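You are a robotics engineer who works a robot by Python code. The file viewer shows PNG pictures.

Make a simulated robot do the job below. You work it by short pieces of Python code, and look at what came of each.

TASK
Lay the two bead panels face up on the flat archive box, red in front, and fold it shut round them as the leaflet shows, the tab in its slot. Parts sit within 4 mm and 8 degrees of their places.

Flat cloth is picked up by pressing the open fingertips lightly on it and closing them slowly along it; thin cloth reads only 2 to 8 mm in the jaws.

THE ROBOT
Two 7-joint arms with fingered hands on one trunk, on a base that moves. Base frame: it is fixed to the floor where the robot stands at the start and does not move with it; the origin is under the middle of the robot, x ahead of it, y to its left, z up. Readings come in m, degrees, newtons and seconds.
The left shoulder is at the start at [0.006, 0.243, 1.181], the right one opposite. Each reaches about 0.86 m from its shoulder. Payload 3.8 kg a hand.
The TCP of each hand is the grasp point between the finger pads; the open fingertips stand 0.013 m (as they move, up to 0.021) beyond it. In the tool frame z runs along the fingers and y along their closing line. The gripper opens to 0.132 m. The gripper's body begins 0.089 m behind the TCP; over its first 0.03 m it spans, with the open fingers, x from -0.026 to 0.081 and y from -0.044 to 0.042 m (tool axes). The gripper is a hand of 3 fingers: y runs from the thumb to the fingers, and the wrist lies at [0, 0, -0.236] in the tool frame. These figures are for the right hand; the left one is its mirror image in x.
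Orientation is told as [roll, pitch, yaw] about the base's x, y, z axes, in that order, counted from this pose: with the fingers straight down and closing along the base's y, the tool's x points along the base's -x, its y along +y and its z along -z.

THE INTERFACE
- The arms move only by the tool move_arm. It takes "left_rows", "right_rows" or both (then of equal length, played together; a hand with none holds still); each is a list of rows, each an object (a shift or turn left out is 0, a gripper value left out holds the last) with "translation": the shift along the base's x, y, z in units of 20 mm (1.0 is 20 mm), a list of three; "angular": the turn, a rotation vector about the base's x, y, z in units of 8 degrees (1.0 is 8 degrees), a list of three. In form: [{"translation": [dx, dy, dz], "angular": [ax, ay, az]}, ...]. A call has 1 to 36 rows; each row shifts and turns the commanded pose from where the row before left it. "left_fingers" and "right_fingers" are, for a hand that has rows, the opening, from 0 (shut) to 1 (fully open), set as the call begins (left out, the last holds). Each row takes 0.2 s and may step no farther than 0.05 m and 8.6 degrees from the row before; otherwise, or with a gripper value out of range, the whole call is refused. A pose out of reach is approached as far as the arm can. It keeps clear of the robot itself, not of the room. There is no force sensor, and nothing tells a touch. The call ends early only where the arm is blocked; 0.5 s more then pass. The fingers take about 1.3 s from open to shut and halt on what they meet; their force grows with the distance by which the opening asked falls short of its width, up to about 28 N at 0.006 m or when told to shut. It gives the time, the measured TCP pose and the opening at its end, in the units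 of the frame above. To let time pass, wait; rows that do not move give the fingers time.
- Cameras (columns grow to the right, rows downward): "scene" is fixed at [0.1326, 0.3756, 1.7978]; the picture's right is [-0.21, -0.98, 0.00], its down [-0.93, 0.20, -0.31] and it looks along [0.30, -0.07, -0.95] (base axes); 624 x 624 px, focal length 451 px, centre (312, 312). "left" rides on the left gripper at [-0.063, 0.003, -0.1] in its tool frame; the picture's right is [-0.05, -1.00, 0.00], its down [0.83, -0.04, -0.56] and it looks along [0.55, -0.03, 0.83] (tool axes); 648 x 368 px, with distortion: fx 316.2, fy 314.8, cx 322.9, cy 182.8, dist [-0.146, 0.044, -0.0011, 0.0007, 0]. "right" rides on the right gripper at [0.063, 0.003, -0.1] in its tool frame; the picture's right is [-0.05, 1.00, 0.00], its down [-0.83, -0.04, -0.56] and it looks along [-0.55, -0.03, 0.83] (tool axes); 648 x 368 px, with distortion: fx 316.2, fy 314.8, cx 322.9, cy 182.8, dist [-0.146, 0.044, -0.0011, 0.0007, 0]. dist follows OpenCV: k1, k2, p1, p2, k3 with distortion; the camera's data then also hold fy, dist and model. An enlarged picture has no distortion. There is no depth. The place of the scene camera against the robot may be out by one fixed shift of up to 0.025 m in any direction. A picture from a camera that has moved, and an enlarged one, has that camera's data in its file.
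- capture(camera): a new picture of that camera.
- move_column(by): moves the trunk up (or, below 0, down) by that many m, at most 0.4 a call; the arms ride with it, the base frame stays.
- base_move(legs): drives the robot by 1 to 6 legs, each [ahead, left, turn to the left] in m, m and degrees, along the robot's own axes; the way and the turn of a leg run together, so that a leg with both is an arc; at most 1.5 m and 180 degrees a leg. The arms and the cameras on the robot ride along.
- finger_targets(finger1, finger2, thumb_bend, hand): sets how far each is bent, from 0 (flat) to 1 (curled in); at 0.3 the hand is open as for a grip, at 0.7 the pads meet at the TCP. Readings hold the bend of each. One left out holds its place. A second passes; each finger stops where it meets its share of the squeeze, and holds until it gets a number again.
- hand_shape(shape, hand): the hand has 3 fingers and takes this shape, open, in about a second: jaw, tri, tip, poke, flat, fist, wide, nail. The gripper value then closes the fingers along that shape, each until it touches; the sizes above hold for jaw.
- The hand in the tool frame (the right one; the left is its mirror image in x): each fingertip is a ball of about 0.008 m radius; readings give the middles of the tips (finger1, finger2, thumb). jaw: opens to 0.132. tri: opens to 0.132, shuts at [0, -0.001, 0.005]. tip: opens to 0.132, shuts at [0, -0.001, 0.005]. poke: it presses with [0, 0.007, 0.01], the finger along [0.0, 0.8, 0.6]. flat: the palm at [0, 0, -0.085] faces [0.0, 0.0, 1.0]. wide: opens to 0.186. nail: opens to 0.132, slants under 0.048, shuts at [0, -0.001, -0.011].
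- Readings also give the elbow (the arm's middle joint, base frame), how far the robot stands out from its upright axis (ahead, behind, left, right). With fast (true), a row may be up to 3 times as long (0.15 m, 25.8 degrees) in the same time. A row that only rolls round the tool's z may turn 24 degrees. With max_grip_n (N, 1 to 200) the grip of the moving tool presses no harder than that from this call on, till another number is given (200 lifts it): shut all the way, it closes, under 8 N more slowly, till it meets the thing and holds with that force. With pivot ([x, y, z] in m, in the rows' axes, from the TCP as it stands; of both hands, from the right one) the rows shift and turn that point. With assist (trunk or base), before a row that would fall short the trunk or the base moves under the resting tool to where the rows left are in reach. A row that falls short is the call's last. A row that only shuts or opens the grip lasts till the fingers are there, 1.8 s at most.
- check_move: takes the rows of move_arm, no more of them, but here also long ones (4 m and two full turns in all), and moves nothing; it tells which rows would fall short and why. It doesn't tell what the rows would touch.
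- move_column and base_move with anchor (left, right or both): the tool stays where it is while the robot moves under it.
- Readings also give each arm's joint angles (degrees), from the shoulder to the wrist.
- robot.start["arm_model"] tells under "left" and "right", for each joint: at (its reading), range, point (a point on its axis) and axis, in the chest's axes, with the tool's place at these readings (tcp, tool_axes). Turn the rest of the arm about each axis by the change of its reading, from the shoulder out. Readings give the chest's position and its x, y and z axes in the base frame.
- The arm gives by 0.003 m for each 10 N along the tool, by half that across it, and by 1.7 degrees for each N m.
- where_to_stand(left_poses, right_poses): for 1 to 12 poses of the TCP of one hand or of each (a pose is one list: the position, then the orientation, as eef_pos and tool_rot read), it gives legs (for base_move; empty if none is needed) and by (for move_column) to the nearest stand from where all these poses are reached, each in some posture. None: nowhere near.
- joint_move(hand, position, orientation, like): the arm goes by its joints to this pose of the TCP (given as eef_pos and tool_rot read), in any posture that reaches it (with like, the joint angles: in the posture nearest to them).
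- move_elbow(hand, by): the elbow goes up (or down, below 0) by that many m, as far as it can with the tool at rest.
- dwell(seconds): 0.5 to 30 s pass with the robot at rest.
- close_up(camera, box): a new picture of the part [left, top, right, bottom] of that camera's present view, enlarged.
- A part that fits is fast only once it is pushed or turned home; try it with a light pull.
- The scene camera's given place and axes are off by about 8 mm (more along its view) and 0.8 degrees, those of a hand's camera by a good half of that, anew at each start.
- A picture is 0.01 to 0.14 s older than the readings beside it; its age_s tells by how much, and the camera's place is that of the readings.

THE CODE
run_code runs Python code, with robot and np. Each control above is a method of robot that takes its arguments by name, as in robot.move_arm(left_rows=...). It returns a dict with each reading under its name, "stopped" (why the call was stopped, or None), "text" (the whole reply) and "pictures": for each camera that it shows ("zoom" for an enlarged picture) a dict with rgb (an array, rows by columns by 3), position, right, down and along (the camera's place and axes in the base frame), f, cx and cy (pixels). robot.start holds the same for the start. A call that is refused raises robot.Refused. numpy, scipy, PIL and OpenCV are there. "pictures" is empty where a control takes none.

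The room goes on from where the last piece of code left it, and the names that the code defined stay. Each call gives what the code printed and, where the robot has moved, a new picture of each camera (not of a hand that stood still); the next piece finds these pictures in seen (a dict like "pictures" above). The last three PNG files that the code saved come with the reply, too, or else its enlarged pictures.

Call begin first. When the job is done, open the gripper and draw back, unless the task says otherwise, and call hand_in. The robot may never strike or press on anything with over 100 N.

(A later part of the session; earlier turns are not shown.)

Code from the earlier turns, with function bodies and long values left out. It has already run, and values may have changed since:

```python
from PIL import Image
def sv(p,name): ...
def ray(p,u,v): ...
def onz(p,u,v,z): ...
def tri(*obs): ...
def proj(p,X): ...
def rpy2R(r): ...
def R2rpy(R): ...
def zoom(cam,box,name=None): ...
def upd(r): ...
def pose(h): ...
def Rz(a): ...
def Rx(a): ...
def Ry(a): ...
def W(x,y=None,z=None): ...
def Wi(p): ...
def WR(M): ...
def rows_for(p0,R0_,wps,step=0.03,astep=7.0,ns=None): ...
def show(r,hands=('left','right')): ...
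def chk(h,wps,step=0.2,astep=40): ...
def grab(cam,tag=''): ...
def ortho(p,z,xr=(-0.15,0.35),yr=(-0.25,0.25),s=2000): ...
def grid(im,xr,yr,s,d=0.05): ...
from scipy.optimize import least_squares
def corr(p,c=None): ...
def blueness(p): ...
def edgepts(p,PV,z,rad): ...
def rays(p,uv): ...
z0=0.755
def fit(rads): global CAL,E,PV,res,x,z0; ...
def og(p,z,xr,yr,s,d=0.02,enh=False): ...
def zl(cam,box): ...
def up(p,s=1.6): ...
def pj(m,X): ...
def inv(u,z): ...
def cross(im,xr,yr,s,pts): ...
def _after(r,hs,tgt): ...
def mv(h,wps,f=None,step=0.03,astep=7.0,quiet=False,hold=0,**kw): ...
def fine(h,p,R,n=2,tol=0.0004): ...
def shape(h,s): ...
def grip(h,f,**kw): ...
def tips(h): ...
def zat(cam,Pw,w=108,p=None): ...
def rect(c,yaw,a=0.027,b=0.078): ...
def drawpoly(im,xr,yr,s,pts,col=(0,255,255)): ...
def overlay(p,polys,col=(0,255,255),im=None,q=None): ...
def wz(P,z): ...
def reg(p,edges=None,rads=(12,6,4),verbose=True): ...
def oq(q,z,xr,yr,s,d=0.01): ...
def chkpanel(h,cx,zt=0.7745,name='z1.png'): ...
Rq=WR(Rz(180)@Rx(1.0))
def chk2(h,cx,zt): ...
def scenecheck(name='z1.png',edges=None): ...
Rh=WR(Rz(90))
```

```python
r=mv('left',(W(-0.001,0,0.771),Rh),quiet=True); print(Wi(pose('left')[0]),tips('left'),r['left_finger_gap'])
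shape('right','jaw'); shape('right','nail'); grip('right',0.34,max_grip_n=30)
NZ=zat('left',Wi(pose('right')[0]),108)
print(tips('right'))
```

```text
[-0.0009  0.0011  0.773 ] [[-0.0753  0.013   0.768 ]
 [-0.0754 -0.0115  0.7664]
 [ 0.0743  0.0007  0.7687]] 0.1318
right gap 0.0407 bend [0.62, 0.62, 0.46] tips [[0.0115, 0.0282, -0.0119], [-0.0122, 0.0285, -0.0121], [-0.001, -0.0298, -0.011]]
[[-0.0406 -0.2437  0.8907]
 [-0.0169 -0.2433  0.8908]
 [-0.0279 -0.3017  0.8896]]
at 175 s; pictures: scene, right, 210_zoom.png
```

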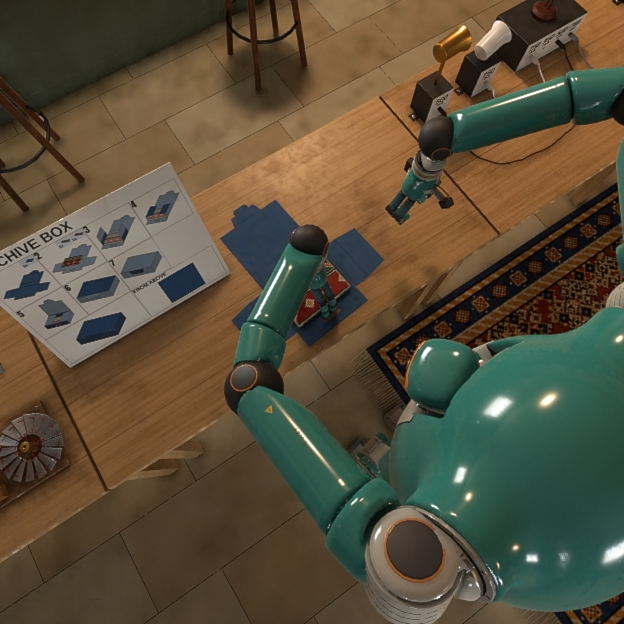

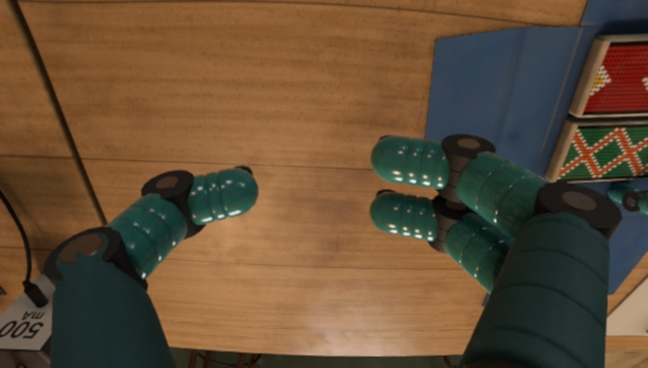

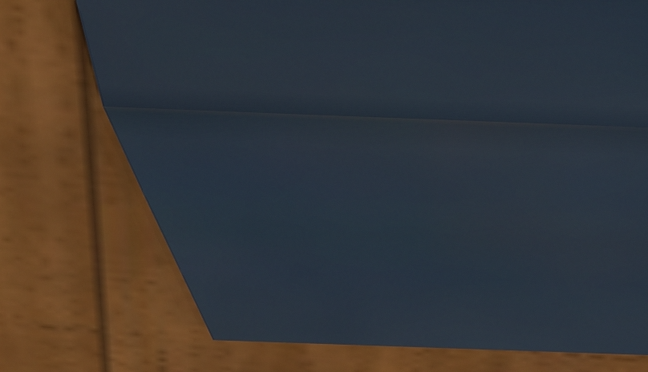

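```python
def at(pt,Pw,M):
    R=WR(M); return (W(Pw)-R@np.array(pt),R)
THN=np.array([0,-0.0293,-0.011])
Mt=Rx(2.5)
mv('right',at(THN,(0,-0.204,0.80),Mt),step=0.02)
for z in (0.778,0.774,0.772,0.771,0.770,0.769,0.768,0.767):
    r=mv('right',at(THN,(0,-0.204,z),Mt),quiet=True,step=0.008); t=tips('right')
    print(z,Wi(pose('right')[0]),t[:,2],t[:,1],r['right_finger_gap'],r['right_fingertips'][2])
Z1=zl('right',[150,110,330,230]); sv(Z1,'z1.png')
```

```text
right W [ 0.0007 -0.176   0.7901] rpyW [2.3 0.4 0. ] gap 0.043 q [86.1, 48.9, -101.2, 88.4, 92.7, -56.8, -32.9]
  errW mm [ 0.7 -1.8 -0.2] deg 0.45
0.778 [ 0.0019 -0.176   0.7674] [0.7788 0.78   0.7779] [-0.1467 -0.1468 -0.2077] 0.043 [-0.0001, -0.0312, -0.0118]
0.774 [ 0.0025 -0.1771  0.7647] [0.7761 0.7773 0.7752] [-0.1479 -0.1479 -0.2088] 0.043 [-0.0001, -0.0312, -0.0118]
0.772 [ 0.0025 -0.1763  0.7616] [0.7729 0.7741 0.7722] [-0.1471 -0.1471 -0.208 ] 0.043 [-0.0001, -0.0312, -0.0118]
0.771 [ 0.0023 -0.1749  0.7604] [0.7717 0.7729 0.771 ] [-0.1456 -0.1456 -0.2065] 0.043 [-0.0001, -0.0312, -0.0118]
0.77 [ 0.0017 -0.1756  0.7588] [0.7701 0.7714 0.7693] [-0.1464 -0.1464 -0.2073] 0.043 [-0.0001, -0.0312, -0.0118]
0.769 [ 0.0016 -0.1767  0.7586] [0.77   0.7712 0.7691] [-0.1474 -0.1474 -0.2083] 0.043 [-0.0001, -0.0312, -0.0118]
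0.768 [ 0.0016 -0.1767  0.7583] [0.7697 0.771  0.7688] [-0.1474 -0.1475 -0.2083] 0.043 [-0.0001, -0.0312, -0.0118]
0.767 [ 0.0016 -0.1765  0.7581] [0.7695 0.7708 0.7686] [-0.1473 -0.1473 -0.2082] 0.0432 [-0.0001, -0.0312, -0.0118]
at 181 s; pictures: scene, right, z1.png
```

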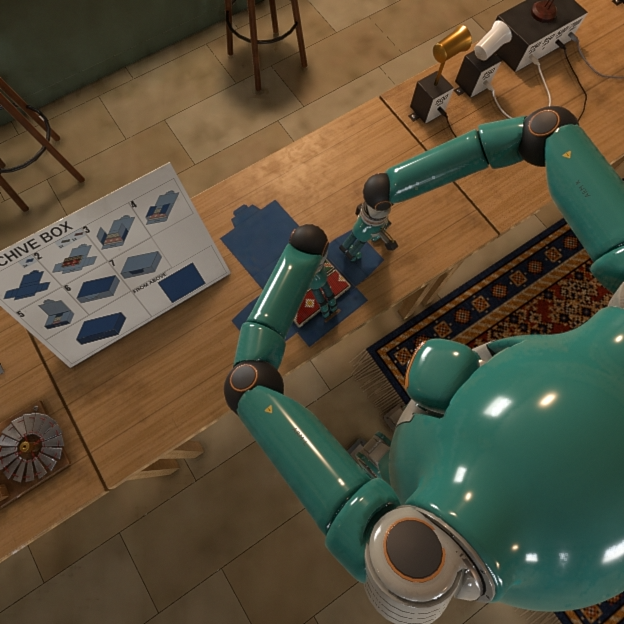

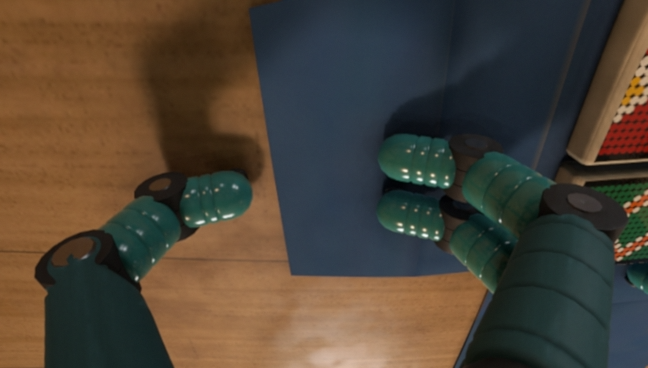

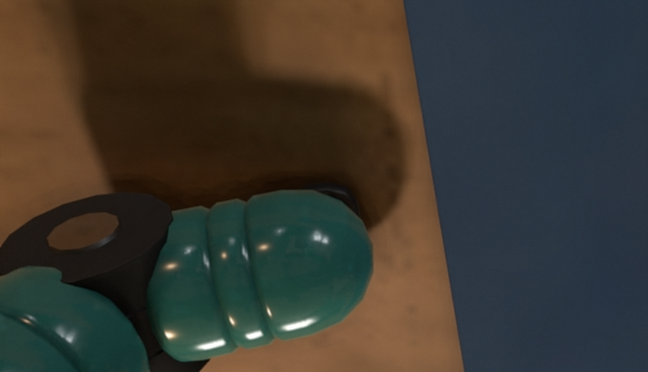

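```python
Mt=Rx(3.5)
mv('right',at(THN,(0,-0.204,0.7687),Mt),quiet=True)
ims=[]
for y in (-0.198,-0.195,-0.193,-0.191,-0.189,-0.187):
    r=mv('right',at(THN,(0,y,0.7687),Mt),quiet=True,step=0.002); t=tips('right')
    print(y,Wi(pose('right')[0]),t[:,2],t[:,1],r['right_finger_gap'],r['right_fingertips'][2],r['right_bend'])
    ims.append(zl('right',[170,130,320,215])['rgb'])
Image.fromarray(np.vstack([np.hstack(ims[i:i+2]) for i in (0,2,4)])).save('m.png')
```

```text
-0.198 [ 0.0005 -0.1703  0.7576] [0.7696 0.7698 0.7679] [-0.1409 -0.1396 -0.2032] 0.0434 [-0.0002, -0.0323, -0.0122] [0.6, 0.6, 0.42]
-0.195 [ 0.0023 -0.1669  0.7591] [0.7712 0.7713 0.7693] [-0.1375 -0.1363 -0.1999] 0.0434 [-0.0002, -0.0323, -0.0122] [0.6, 0.6, 0.42]
-0.193 [ 0.0017 -0.1648  0.7598] [0.7719 0.7712 0.77  ] [-0.1354 -0.1362 -0.1978] 0.0434 [-0.0002, -0.0323, -0.0122] [0.6, 0.6, 0.42]
-0.191 [ 0.0017 -0.1639  0.7588] [0.7708 0.7701 0.7685] [-0.1345 -0.1352 -0.198 ] 0.0465 [-0.0002, -0.0335, -0.0116] [0.6, 0.6, 0.42]
-0.189 [ 0.0017 -0.1634  0.7592] [0.7712 0.7705 0.7686] [-0.134  -0.1347 -0.1977] 0.0465 [0.0011, -0.0337, -0.0114] [0.6, 0.6, 0.42]
-0.187 [ 0.0021 -0.1621  0.759 ] [0.7709 0.7702 0.7686] [-0.1326 -0.1334 -0.1964] 0.0465 [0.0011, -0.0337, -0.0114] [0.6, 0.6, 0.42]
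at 187 s; pictures: scene, right, m.png
```

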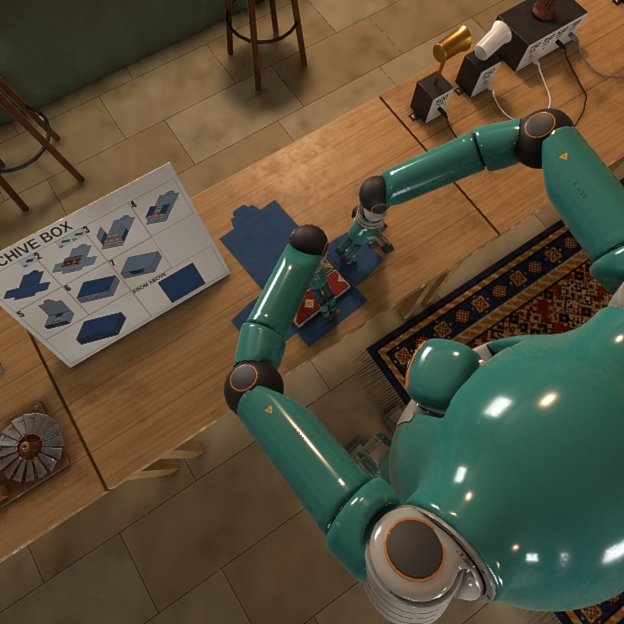

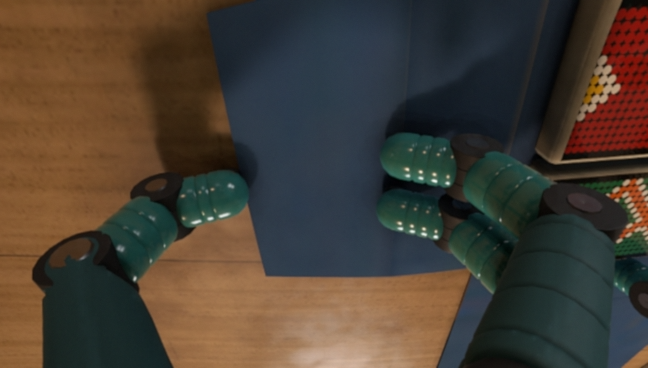

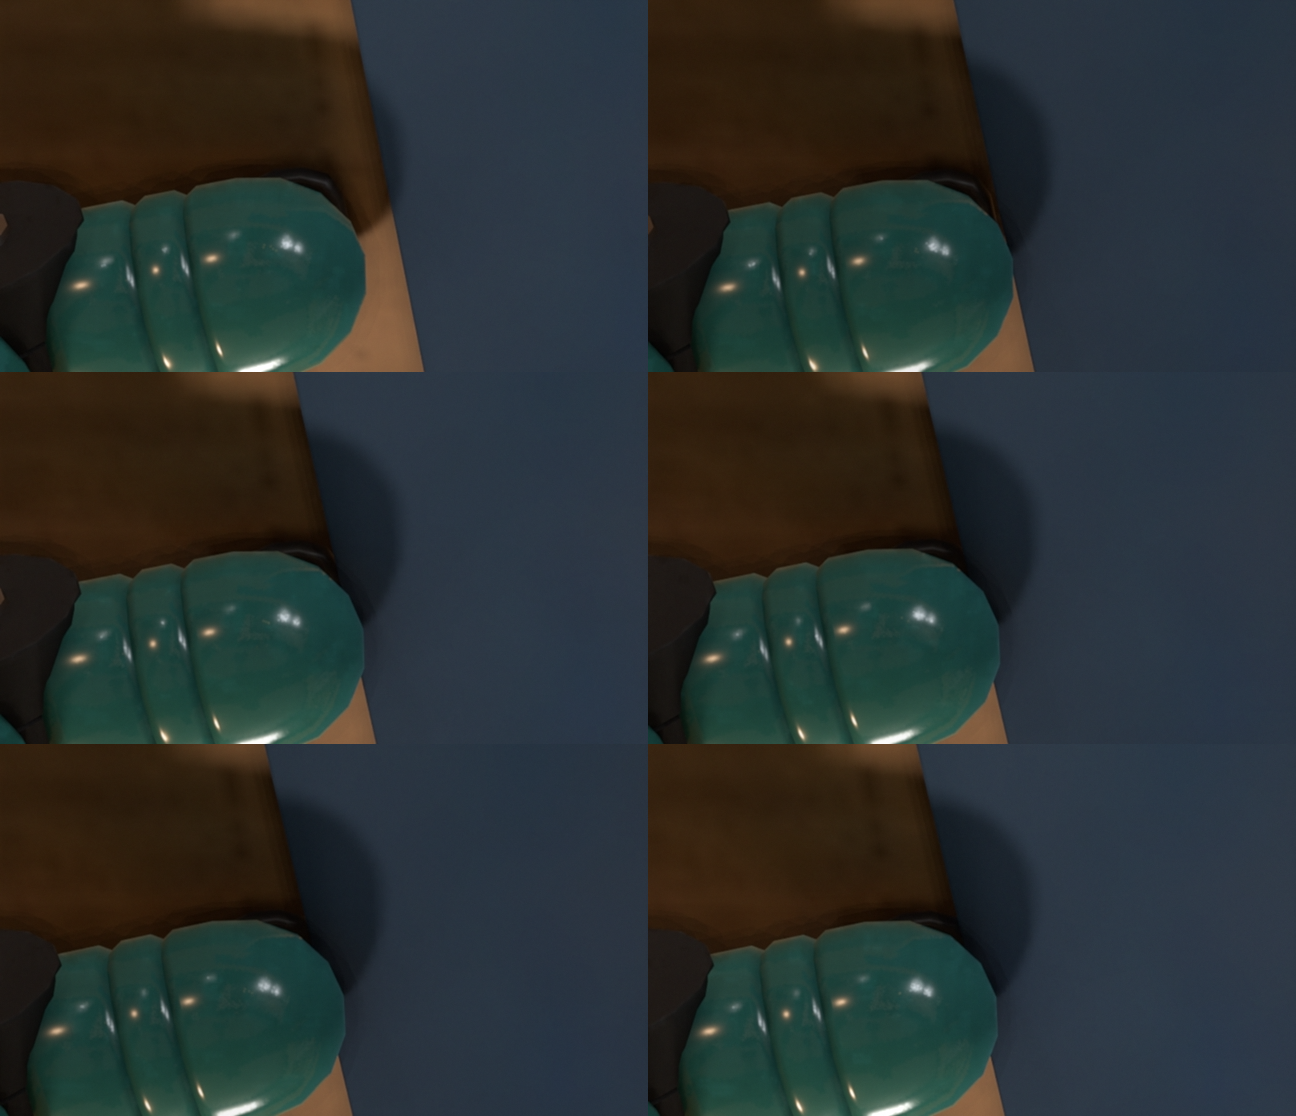

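```python
def arcpt(th,y0=-0.189,z_=0.7687,R=0.06): 
    t=np.radians(th); return (0,y0+R*(1-np.cos(t)),z_+R*np.sin(t))
mv('right',[at(THN,arcpt(t),Mt) for t in (0,1.5,3,5,7,10)],step=0.002)
print(tips('right'))
a=zl('right',[170,130,320,215]); b=zat('left',(0,-0.17,0.77),200)
Image.fromarray(np.vstack([a['rgb'],up(b,1)])).save('z1.png')
```

```text
right W [ 0.0011 -0.1641  0.7676] rpyW [3.2 0.4 0. ] gap 0.0465 q [83.3, 46.1, -100.0, 85.3, 91.3, -55.7, -33.0]
  errW mm [ 1.1 -5.9 -2.3] deg 0.5
[[-0.0105 -0.1346  0.7795]
 [ 0.0135 -0.1354  0.7788]
 [ 0.0007 -0.1961  0.7769]]
at 189 s; pictures: scene, right, z1.png
```

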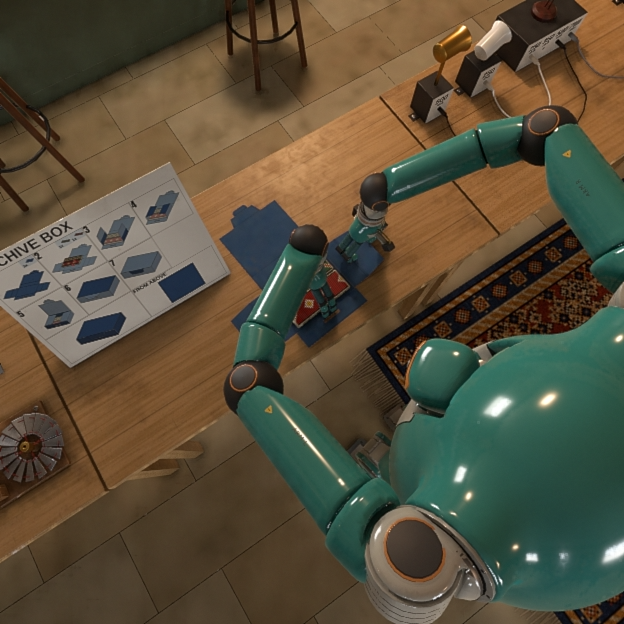

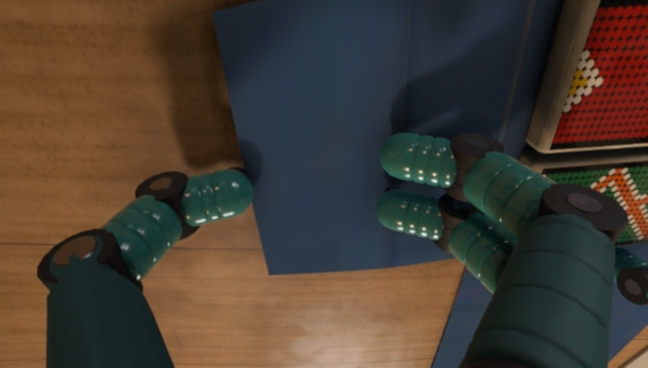

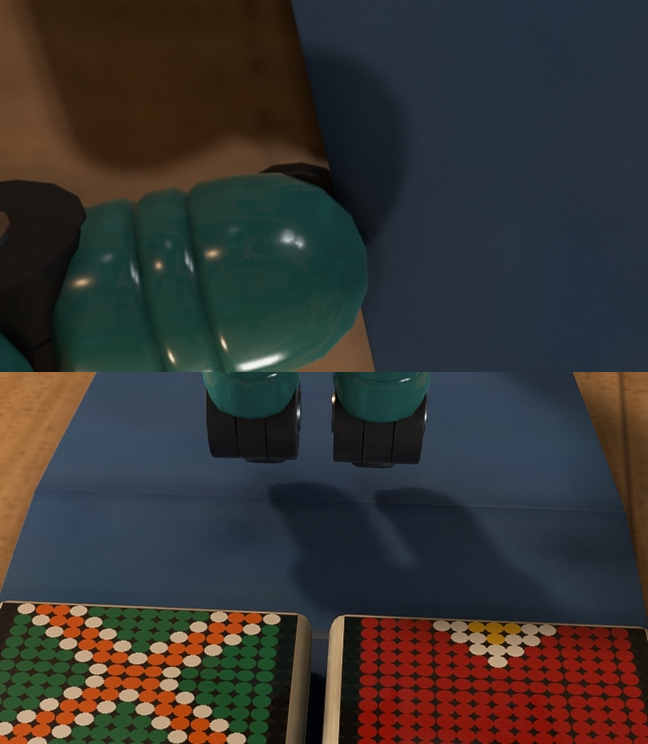

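```python
mv('right',[at(THN,arcpt(t,-0.1885),Mt) for t in (13,16,19,22,25)],step=0.004)
print(tips('right'))
def fold_polys(aR=0,bR=0,aL=0,bL=0,aF=0,aB=0,bB=0,cB=0,dB=0,off=(0,0,0)):
    z=z0-0.0005; o=np.array(off,float); out={}
    def ch(p,angs,lens):
        pts=[np.array(p,float)];a=0
        for an,l in zip(angs,lens):
            a+=np.radians(an); pts.append(pts[-1]+l*np.array([np.cos(a),np.sin(a)]))
        return pts
    for nm,s,a,b in (('R',-1,aR,bR),('L',1,aL,bL)):
        c=ch((0.088,z),(a,b),(0.044,0.060))
        P=lambda i,x:(x,s*c[i][0],c[i][1])
        out[nm+'w']=[P(0,-0.0646),P(0,0.0646),P(1,0.0646),P(1,-0.0646)]
        out[nm+'f']=[P(1,-0.0646),P(1,0.0646),P(2,0.0566),P(2,-0.0566)]
    c=ch((0.066,z),(aF,aF*0,0,0),(0.0156,0.0069,0.0218,0)); P=lambda i,y:(-c[i][0],y,c[i][1])
    out['F']=[P(0,0.091),P(0,-0.091),P(3,-0.091),P(3,0.091)]; out['slot']=[P(1,0.0235),P(1,-0.0235),P(2,-0.0235),P(2,0.0235)]
    c=ch((0.066,z),(aB,bB,cB,dB),(0.047,0.1347,0.0263,0.014)); P=lambda i,y:(c[i][0],y,c[i][1])
    out['B']=[P(0,0.088),P(0,-0.088),P(1,-0.088),P(1,0.088)]; out['lid']=[P(1,0.088),P(1,-0.088),P(2,-0.088),P(2,0.088)]
    out['tuck']=[P(2,0.0415),P(2,-0.0415),P(3,-0.034),P(3,0.034)]; out['tab']=[P(3,0.021),P(3,-0.021),P(4,-0.019),P(4,0.019)]
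    return {k:np.array(v)+o for k,v in out.items()}
pr=grab('right'); pl=zat('left',(0,-0.15,0.78),260); ps=zl('scene',[235,215,395,375])
Image.fromarray(np.vstack([pr['rgb'],up(pl,1)])).save('z1.png'); sv(ps,'z2.png')
```

```text
right W [ 0.0024 -0.1586  0.7836] rpyW [ 3.   0.5 -0.1] gap 0.0463 q [85.6, 46.7, -100.5, 87.0, 92.5, -56.5, -31.9]
  errW mm [ 2.4 -5.6 -1.3] deg 0.71
[[-0.0092 -0.129   0.7955]
 [ 0.0148 -0.1298  0.7947]
 [ 0.0017 -0.1917  0.7914]]
at 190 s; pictures: scene, right, z1.png, z2.png
```

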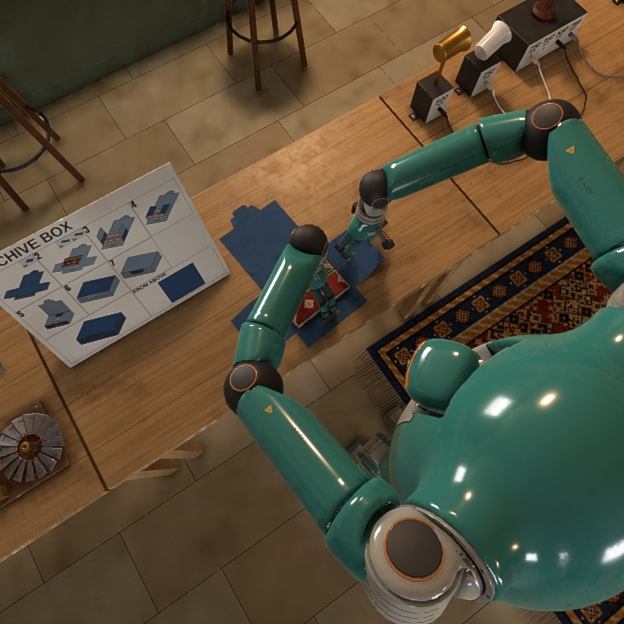

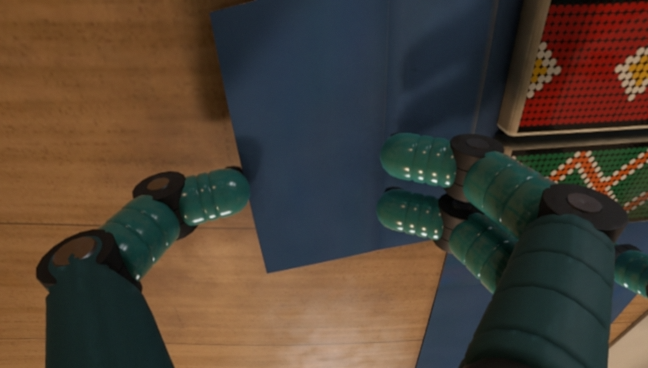

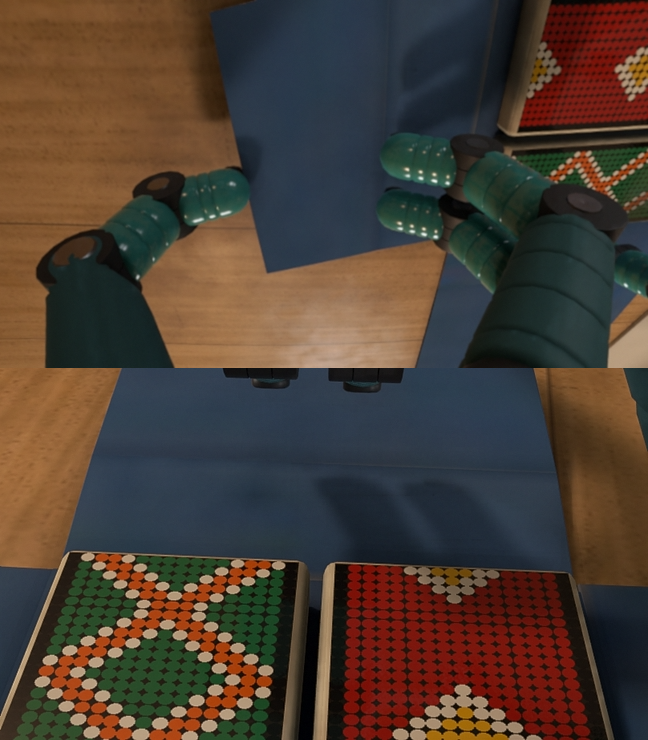

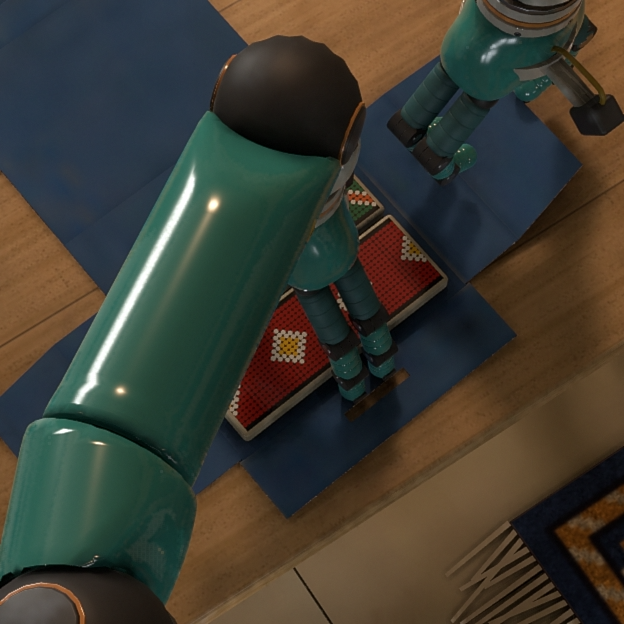

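```python
BX=dict(aR=0,bR=0,aL=0,bL=0,aF=0,aB=0,bB=0,cB=0,dB=0,ox=-0.0005,oy=0.0008)
def polys(B):
    d={k:v for k,v in B.items() if k not in('ox','oy')}; return fold_polys(**d,off=(B['ox'],B['oy'],0))
def fitang(obs,free,init=None,store=True):
    B=dict(BX); B.update(init or {})
    def res(x):
        for k,v in zip(free,x): B[k]=v*(0.001 if k in('ox','oy') else 1)
        P=polys(B); return np.concatenate([(proj(corr(p),W(P[n][i]))[0]-[u,v])/p['f']*np.linalg.norm(W(P[n][i])-p['position'])*1000 for p,n,i,u,v in obs])
    s=least_squares(res,[B[k]*(1000 if k in('ox','oy') else 1) for k in free]); res(s.x)
    print({k:round(float(v),1) for k,v in zip(free,s.x)},'res mm',s.fun.round(1))
    if store: BX.update(B)
    return B
fitang([(pr,'Rf',3,211,14),(pr,'Rf',2,267,272),(ps,'Rf',3,581,165),(ps,'Rw',3,514,243),(ps,'F',2,515,335),(ps,'F',3,289,517)],['aR','bR','ox','oy'],dict(aR=5,bR=10))
```

```text
{'aR': 1.9, 'bR': 17.0, 'ox': 0.5, 'oy': 2.3} res mm [ 1.6  0.3  1.4 -0.7  0.4 -0.   2.4 -1.8  1.2 -0.6 -1.3  0.6]
at 190 s; pictures: none, as the robot has not moved
```

```python
mv('right',[at(THN,arcpt(t,-0.1885),Mt) for t in (29,33,37,41,45,50)],step=0.005)
print(tips('right'))
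pr1=grab('right')
P=arcpt(50,-0.1885)
mv('right',[at(THN,(0,P[1]-0.010,P[2]-0.006),Mt),at(THN,(0,P[1]-0.025,P[2]-0.008),Mt)],step=0.004)
pr=grab('right'); ps=zl('scene',[285,205,405,325])
Image.fromarray(np.vstack([pr1['rgb'],pr['rgb']])).save('z1.png'); sv(ps,'z2.png')
```

```text
right W [ 0.0023 -0.1409  0.8046] rpyW [ 3.2  0.2 -0.1] gap 0.0431 q [87.9, 46.2, -99.3, 88.4, 93.2, -58.7, -29.9]
  errW mm [ 2.3 -3.8 -0.9] deg 0.37
[[-0.0093 -0.1114  0.8165]
 [ 0.0147 -0.1123  0.8159]
 [ 0.002  -0.1715  0.8151]]
right W [ 0.0007 -0.1631  0.7971] rpyW [3.5 0.2 0.1] gap 0.0433 q [86.1, 48.8, -99.3, 88.8, 92.8, -57.6, -32.5]
  errW mm [ 0.7 -1.  -0.4] deg 0.22
at 194 s; pictures: scene, right, z1.png, z2.png
```

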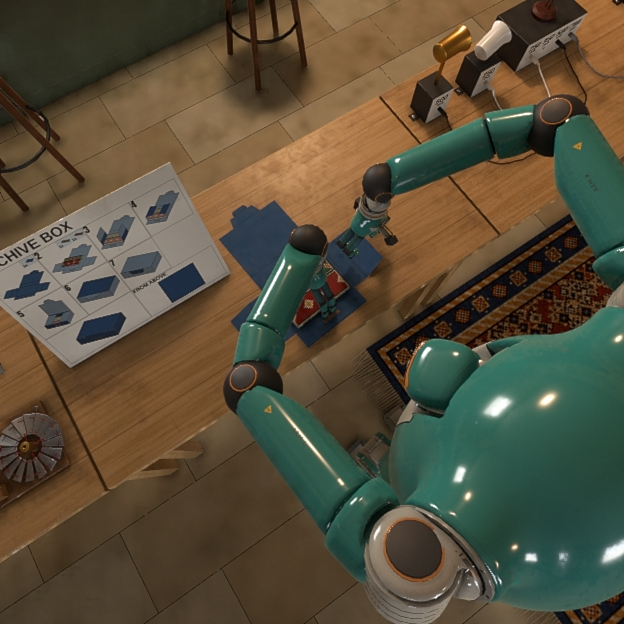

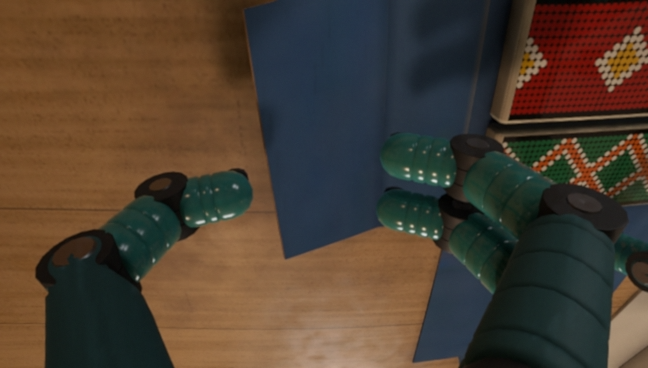

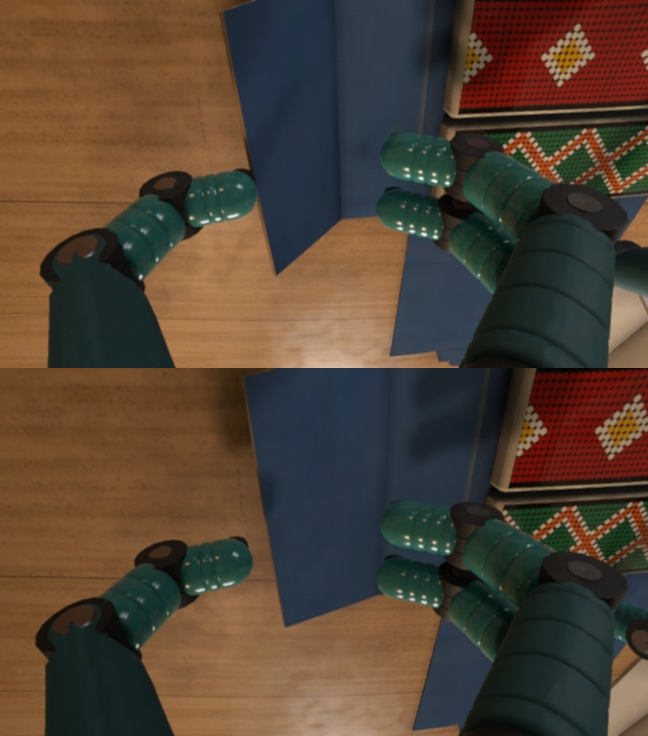

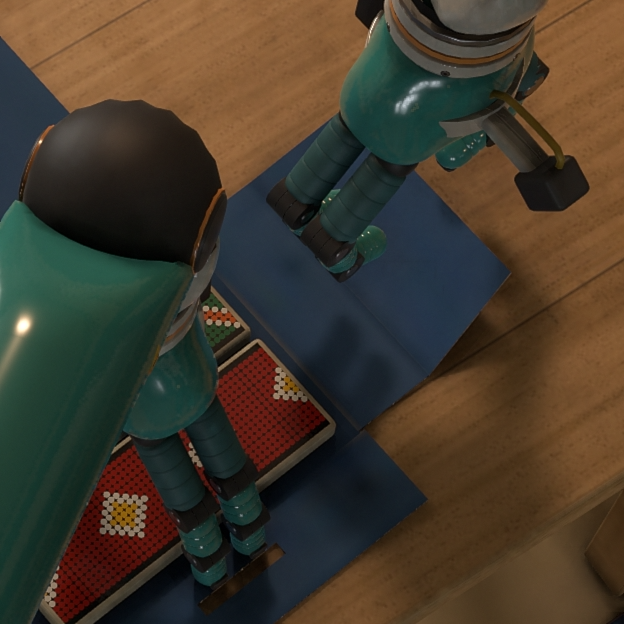

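```python
fitang([(pr1,'Rf',3,224,13),(pr1,'Rf',2,277,274),(pr1,'Rw',2,342,218),(pr1,'lid',2,391,356)],['aR','bR','ox','oy'],dict(aR=5,bR=40),store=False)
fitang([(pr,'Rf',3,246,10),(pr,'Rf',2,286,259),(pr,'lid',2,414,362),(ps,'Rf',3,511,272),(ps,'Rw',3,429,375),(ps,'F',2,427,498)],['aR','bR','ox','oy'],dict(aR=5,bR=20))
```

```text
{'aR': -2.8, 'bR': 54.5, 'ox': -0.5, 'oy': 4.2} res mm [ 0.3 -0.6 -0.3  0.   0.6  0.1 -0.5  1. ]
{'aR': 2.1, 'bR': 21.7, 'ox': -0.1, 'oy': 3.8} res mm [ 0.3  0.8  0.2 -0.  -0.2  1.3  0.8  0.3 -0.  -0.1  0.3  1. ]
at 194 s; pictures: none, as the robot has not moved
```

```python
mv('right',[at(THN,(0,-0.20,0.84),Mt),(W(0,-0.26,0.85),WR(Rz(0)))],step=0.02)
ims=[]
for s in ('poke','flat','fist'):
    shape('right','jaw'); shape('right',s); r=upd(robot.dwell(seconds=0.7))
    print(s,r['right_fingertips'],r['right_bend'])
    ims.append(grab('right')['rgb'])
shape('right','jaw')
Image.fromarray(np.vstack(ims)).save('z1.png')
```

```text
right W [ 0.0015 -0.2617  0.8497] rpyW [ 0.2  0.1 -0.1] gap 0.0433 q [89.4, 62.7, -100.5, 94.4, 95.7, -61.8, -41.1]
  errW mm [ 1.5 -1.7 -0.3] deg 0.25
poke [[0.0114, 0.0158, -0.0199], [-0.0114, 0.015, -0.0203], [-0.0004, 0.0266, -0.0156]] [0.73, 0.73, 1.0]
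flat [[0.0125, 0.0242, 0.0163], [-0.0115, 0.0241, 0.0154], [0.0003, 0.0223, 0.003]] [0.56, 0.56, 0.16]
fist [[0.0118, -0.0353, -0.0757], [-0.0117, -0.035, -0.0752], [0.0001, 0.0063, -0.0057]] [1.0, 1.0, 0.88]
at 206 s; pictures: scene, right, z1.png
```

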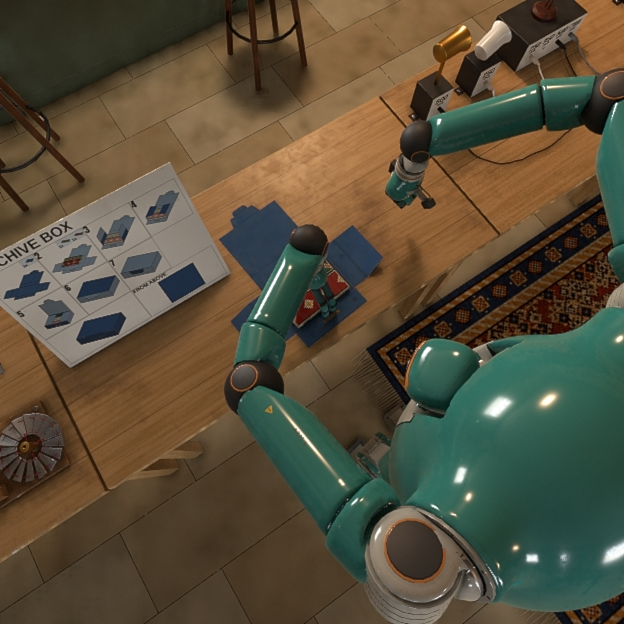

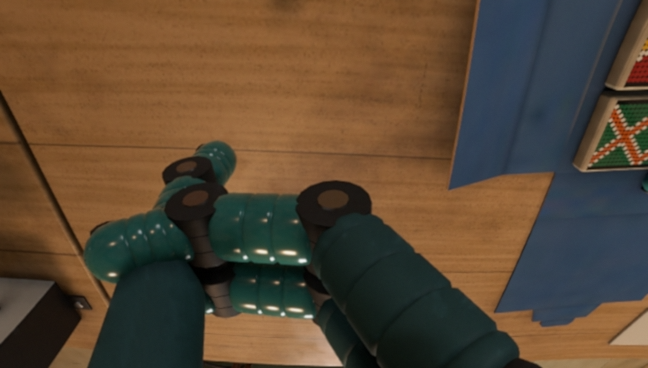

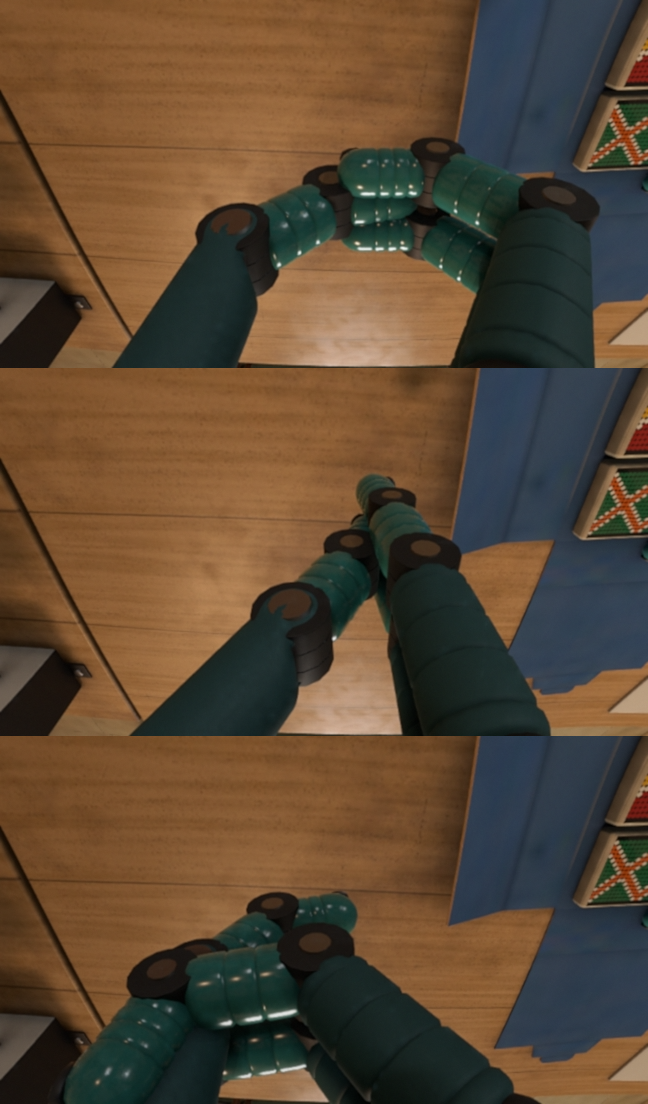

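```python
r=upd(robot.dwell(seconds=1.5)); print(r['right_shape'],r['right_fingertips'],r['right_bend'],r['right_finger_gap'])
```

```text
jaw [[0.0117, -0.0491, -0.0509], [-0.0118, -0.0498, -0.0389], [0.0002, -0.0439, 0.0143]] [1.0, 1.0, 0.3] 0.058
at 209 s; pictures: scene
```

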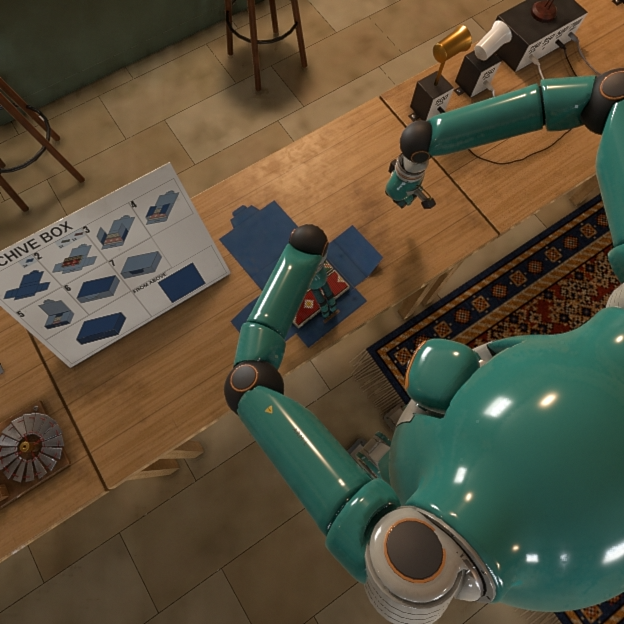

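```python
def ft(h,**kw):
    r=upd(robot.finger_targets(hand=h,**kw)); print(kw,r[h+'_fingertips'],r[h+'_bend'],r.get('stopped')); return r
ft('right',thumb_bend=0.7)
ft('right',finger1=0.3,finger2=0.3)
r=upd(robot.dwell(seconds=1.0)); print(r['right_fingertips'],r['right_bend'])
sv(grab('right'),'z1.png')
```

```text
{'thumb_bend': 0.7} [[0.0117, 0.0661, 0.0081], [-0.0121, 0.0637, 0.0087], [-0.0003, -0.0113, 0.0048]] [0.34, 0.36, 0.7] None
{'finger1': 0.3, 'finger2': 0.3} [[0.012, 0.0741, 0.0058], [-0.0123, 0.0737, 0.0053], [0.0003, -0.0092, 0.0037]] [0.3, 0.3, 0.7] None
[[0.012, 0.0741, 0.0058], [-0.0123, 0.0737, 0.0053], [0.0003, -0.0092, 0.0037]] [0.3, 0.3, 0.7]
at 215 s; pictures: scene, right, z1.png
```

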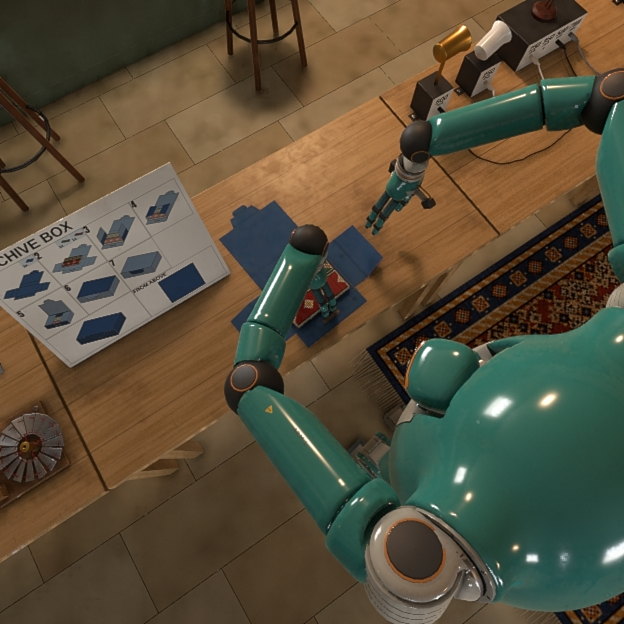

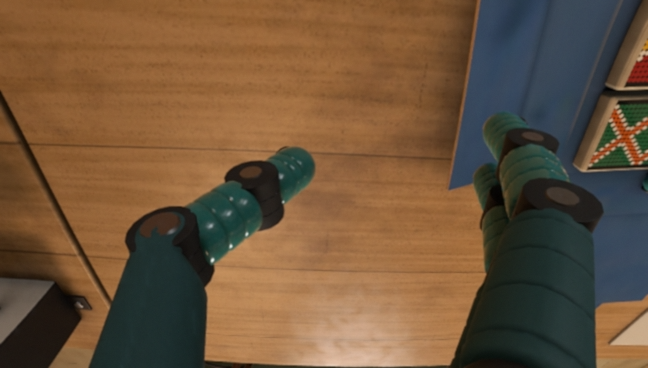

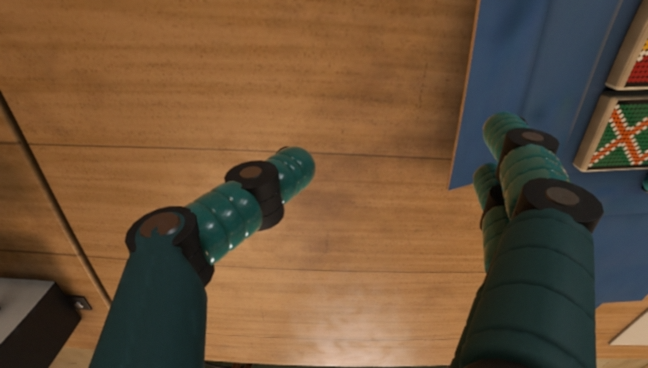

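```python
shape('right','jaw'); grip('right',1.0); shape('right','nail'); grip('right',0.34)
THN=np.array([0,-0.031,-0.0118])
def side(s,r,h,x=0.0): return (BX['ox']+x,BX['oy']+s*(0.088+r),0.7615+h)
def rot2(r,h,a):
    a=np.radians(a); return r*np.cos(a)-h*np.sin(a), r*np.sin(a)+h*np.cos(a)
BX['oy']=0.003;BX['ox']=0.0
mv('right',[at(THN,side(-1,0.120,0.06),Rx(8)),at(THN,side(-1,0.118,0.0115),Rx(8))],step=0.012)
mv('right',[at(THN,side(-1,0.088,0.0115),Rx(8))],step=0.006)
p1=grab('right')
mv('right',[at(THN,side(-1,*rot2(0.088,0.0115,a)),Rx(8+a*0.25)) for a in range(5,36,5)],step=0.008)
p2=grab('right')
Image.fromarray(np.vstack([p1['rgb'],p2['rgb']])).save('z1.png')
```

```text
right gap 0.1307 bend [0.3, 0.3, 0.31] tips [[0.0119, 0.0735, 0.0047], [-0.0112, 0.0751, 0.0052], [-0.0005, -0.0755, 0.0038]]
right gap 0.0423 bend [0.6, 0.6, 0.42] tips [[0.0122, 0.0305, -0.0106], [-0.0123, 0.03, -0.0108], [-0.0006, -0.0311, -0.0133]]
right W [ 0.0014 -0.1716  0.7643] rpyW [8.  0.1 0.2] gap 0.0434 q [81.0, 49.6, -98.7, 86.1, 93.8, -51.6, -38.1]
  errW mm [ 1.4 -1.  -1.3] deg 0.22
right W [ 0.0012 -0.1414  0.7637] rpyW [8.  0.2 0.2] gap 0.0434 q [82.5, 45.6, -99.7, 84.9, 93.7, -51.5, -34.7]
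  errW mm [ 1.2 -0.7 -1.9] deg 0.28
right W [ 0.0012 -0.1196  0.8169] rpyW [16.7  0.2  0.2] gap 0.0438 q [82.9, 51.2, -93.4, 90.2, 99.4, -50.9, -38.2]
  errW mm [ 1.2 -2.2 -2.1] deg 0.29
at 227 s; pictures: scene, right, z1.png
```

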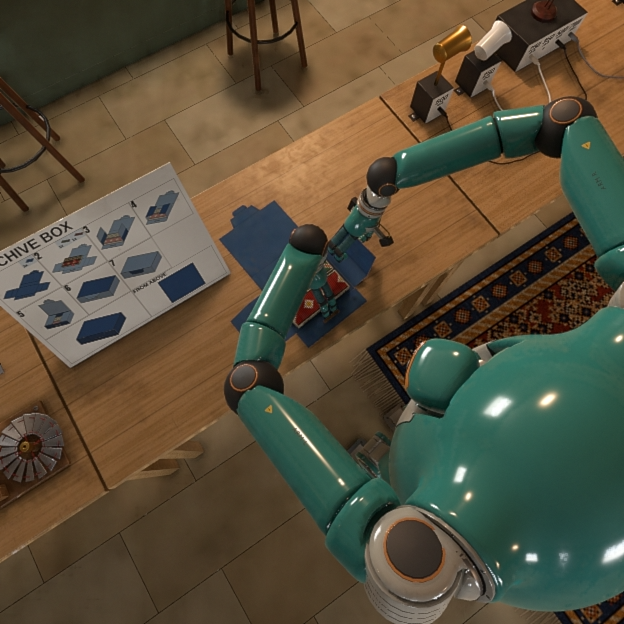

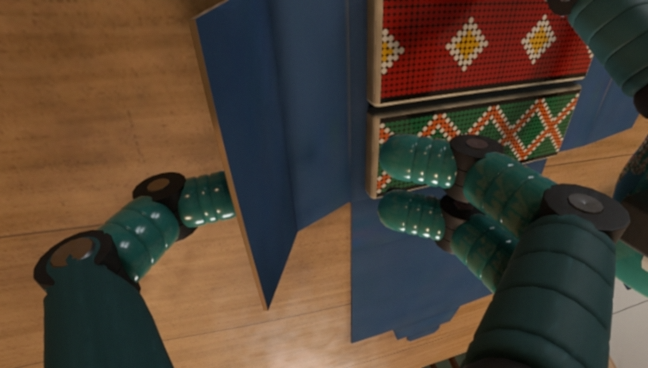

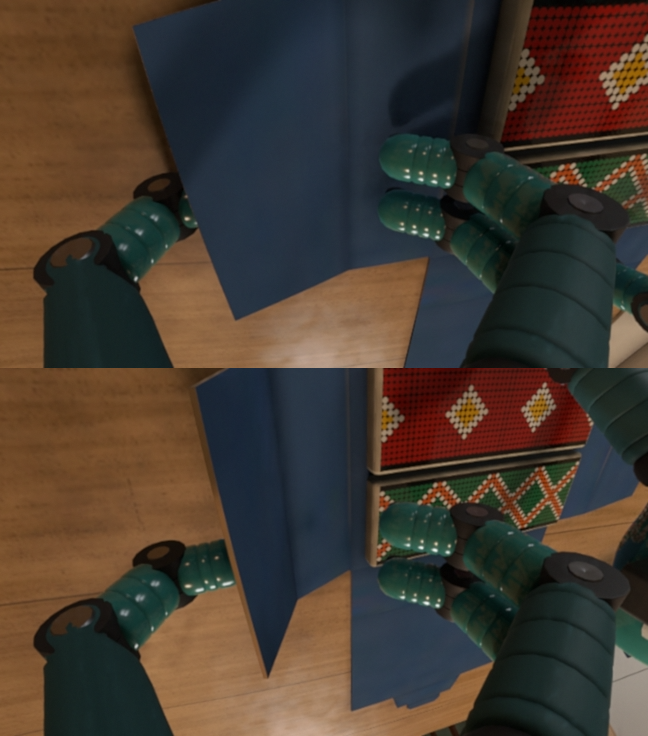

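```python
fitang([(p2,'Rf',3,198,17),(p2,'Rf',2,269,310),(p2,'Rw',2,299,231),(p2,'Rw',1,351,203),(p2,'lid',2,351,343)],['aR','bR','ox','oy'],dict(aR=30,bR=30),store=False)
mv('right',[at(THN,side(-1,*rot2(0.088,0.0115,a)),Rx(8+a*0.3)) for a in range(40,71,5)],step=0.008)
p1=grab('right')
mv('right',[at(THN,side(-1,*rot2(0.088,0.0115,a)),Rx(8+a*0.3)) for a in (60,50,40,30,22)],step=0.016)
p2=grab('right')
Image.fromarray(np.vstack([p1['rgb'],p2['rgb']])).save('z1.png')
```

```text
{'aR': 22.2, 'bR': 43.6, 'ox': -1.4, 'oy': 2.8} res mm [-0.1  0.6  0.2  0.6 -1.   0.3  0.4 -1.4  0.5 -0.1]
right W [ 0.0029 -0.0737  0.8513] rpyW [28.8  0.2  0. ] gap 0.0435 q [80.7, 52.2, -87.7, 91.5, 107.0, -46.1, -43.4]
  errW mm [ 2.9 -2.2 -1.5] deg 0.28
right W [ 0.0022 -0.1294  0.8007] rpyW [14.7  0.1  0. ] gap 0.0438 q [82.8, 50.5, -95.7, 89.0, 98.4, -50.2, -38.3]
  errW mm [ 2.2 -0.1 -0.8] deg 0.14
at 232 s; pictures: scene, right, z1.png
```

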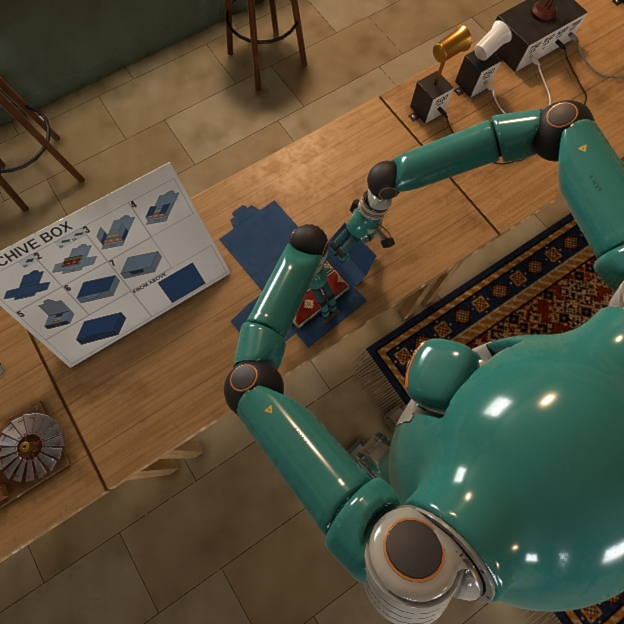

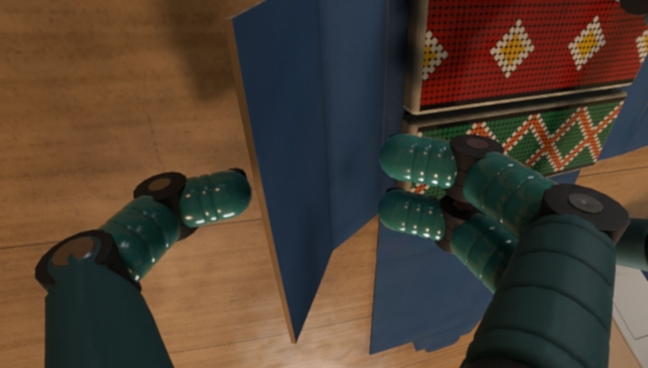

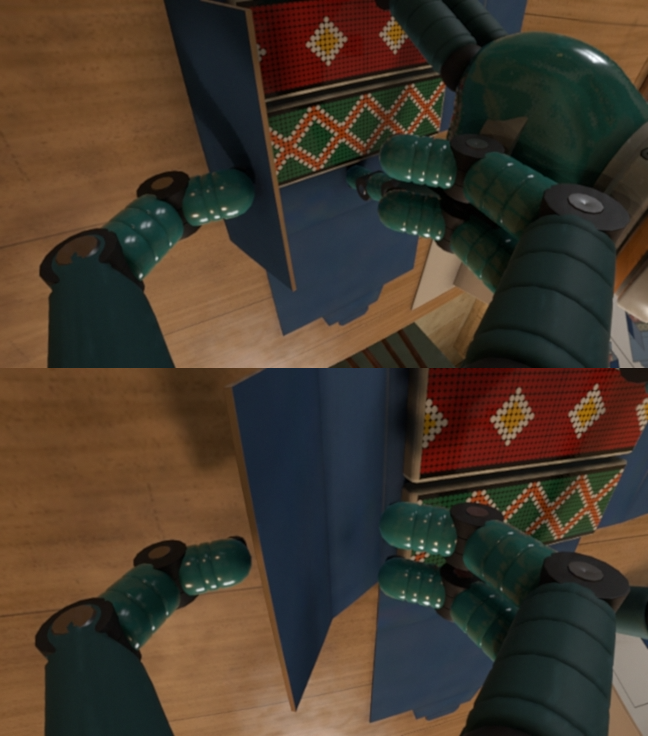

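```python
fitang([(p1,'Rf',3,249,9),(p1,'Rf',2,294,291),(p1,'Rw',2,230,238),(p1,'lid',2,283,335)],['aR','bR','ox','oy'],dict(aR=60,bR=40),store=False)
fitang([(p2,'Rf',3,232,20),(p2,'Rf',2,296,343),(p2,'Rw',2,332,251),(p2,'lid',2,370,354)],['aR','bR','ox','oy'],dict(aR=30,bR=30),store=False)
```

```text
{'aR': 58.3, 'bR': 46.7, 'ox': -2.5, 'oy': 2.2} res mm [-0.4 -0.7  0.2 -0.2  0.2  1.   0.4  0.3]
{'aR': 29.5, 'bR': 31.0, 'ox': 0.6, 'oy': 1.7} res mm [-0.1 -0.1 -0.   0.4 -0.  -0.3  0.3  0.4]
at 232 s; pictures: none, as the robot has not moved
```

```python
BX.update(aR=29.5,bR=31,oy=0.0022)
mv('right',[at(THN,side(-1,0.100,0.085),Rx(14)),at(THN,side(-1,0.125,0.11),Rx(10)),(W(0,-0.25,0.87),WR(np.eye(3)))],step=0.015)
shape('right','jaw'); grip('right',0.04)
PR=np.array([-0.012,0.010,0.005])
MP=Rx(40)@Rz(90)
mv('right',[(W(0,-0.23,0.85),WR(Rz(90))),at(PR,side(-1,0.11,0.05),MP)],step=0.02)
print(tips('right'))
```

```text
right W [ 0.0019 -0.2517  0.8685] rpyW [-0.1  0.1 -0.1] gap 0.0438 q [90.8, 63.1, -98.3, 95.8, 95.9, -64.8, -39.5]
  errW mm [ 1.9 -1.7 -1.5] deg 0.17
right gap 0.004 bend [0.69, 0.69, 0.69] tips [[0.0118, 0.0102, 0.0044], [-0.0123, 0.0102, 0.0043], [0.0, -0.0104, 0.0046]]
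right W [ 0.0117 -0.2097  0.8063] rpyW [ -0.2 -39.8  89.9] gap 0.0062 q [60.0, 61.9, -73.6, 78.4, 126.3, -51.8, -172.5]
  errW mm [ 1.7 -1.5 -1.3] deg 0.34
[[ 0.0001 -0.2155  0.7947]
 [ 0.0016 -0.1974  0.8108]
 [ 0.0241 -0.207   0.803 ]]
at 243 s; pictures: scene, right
```

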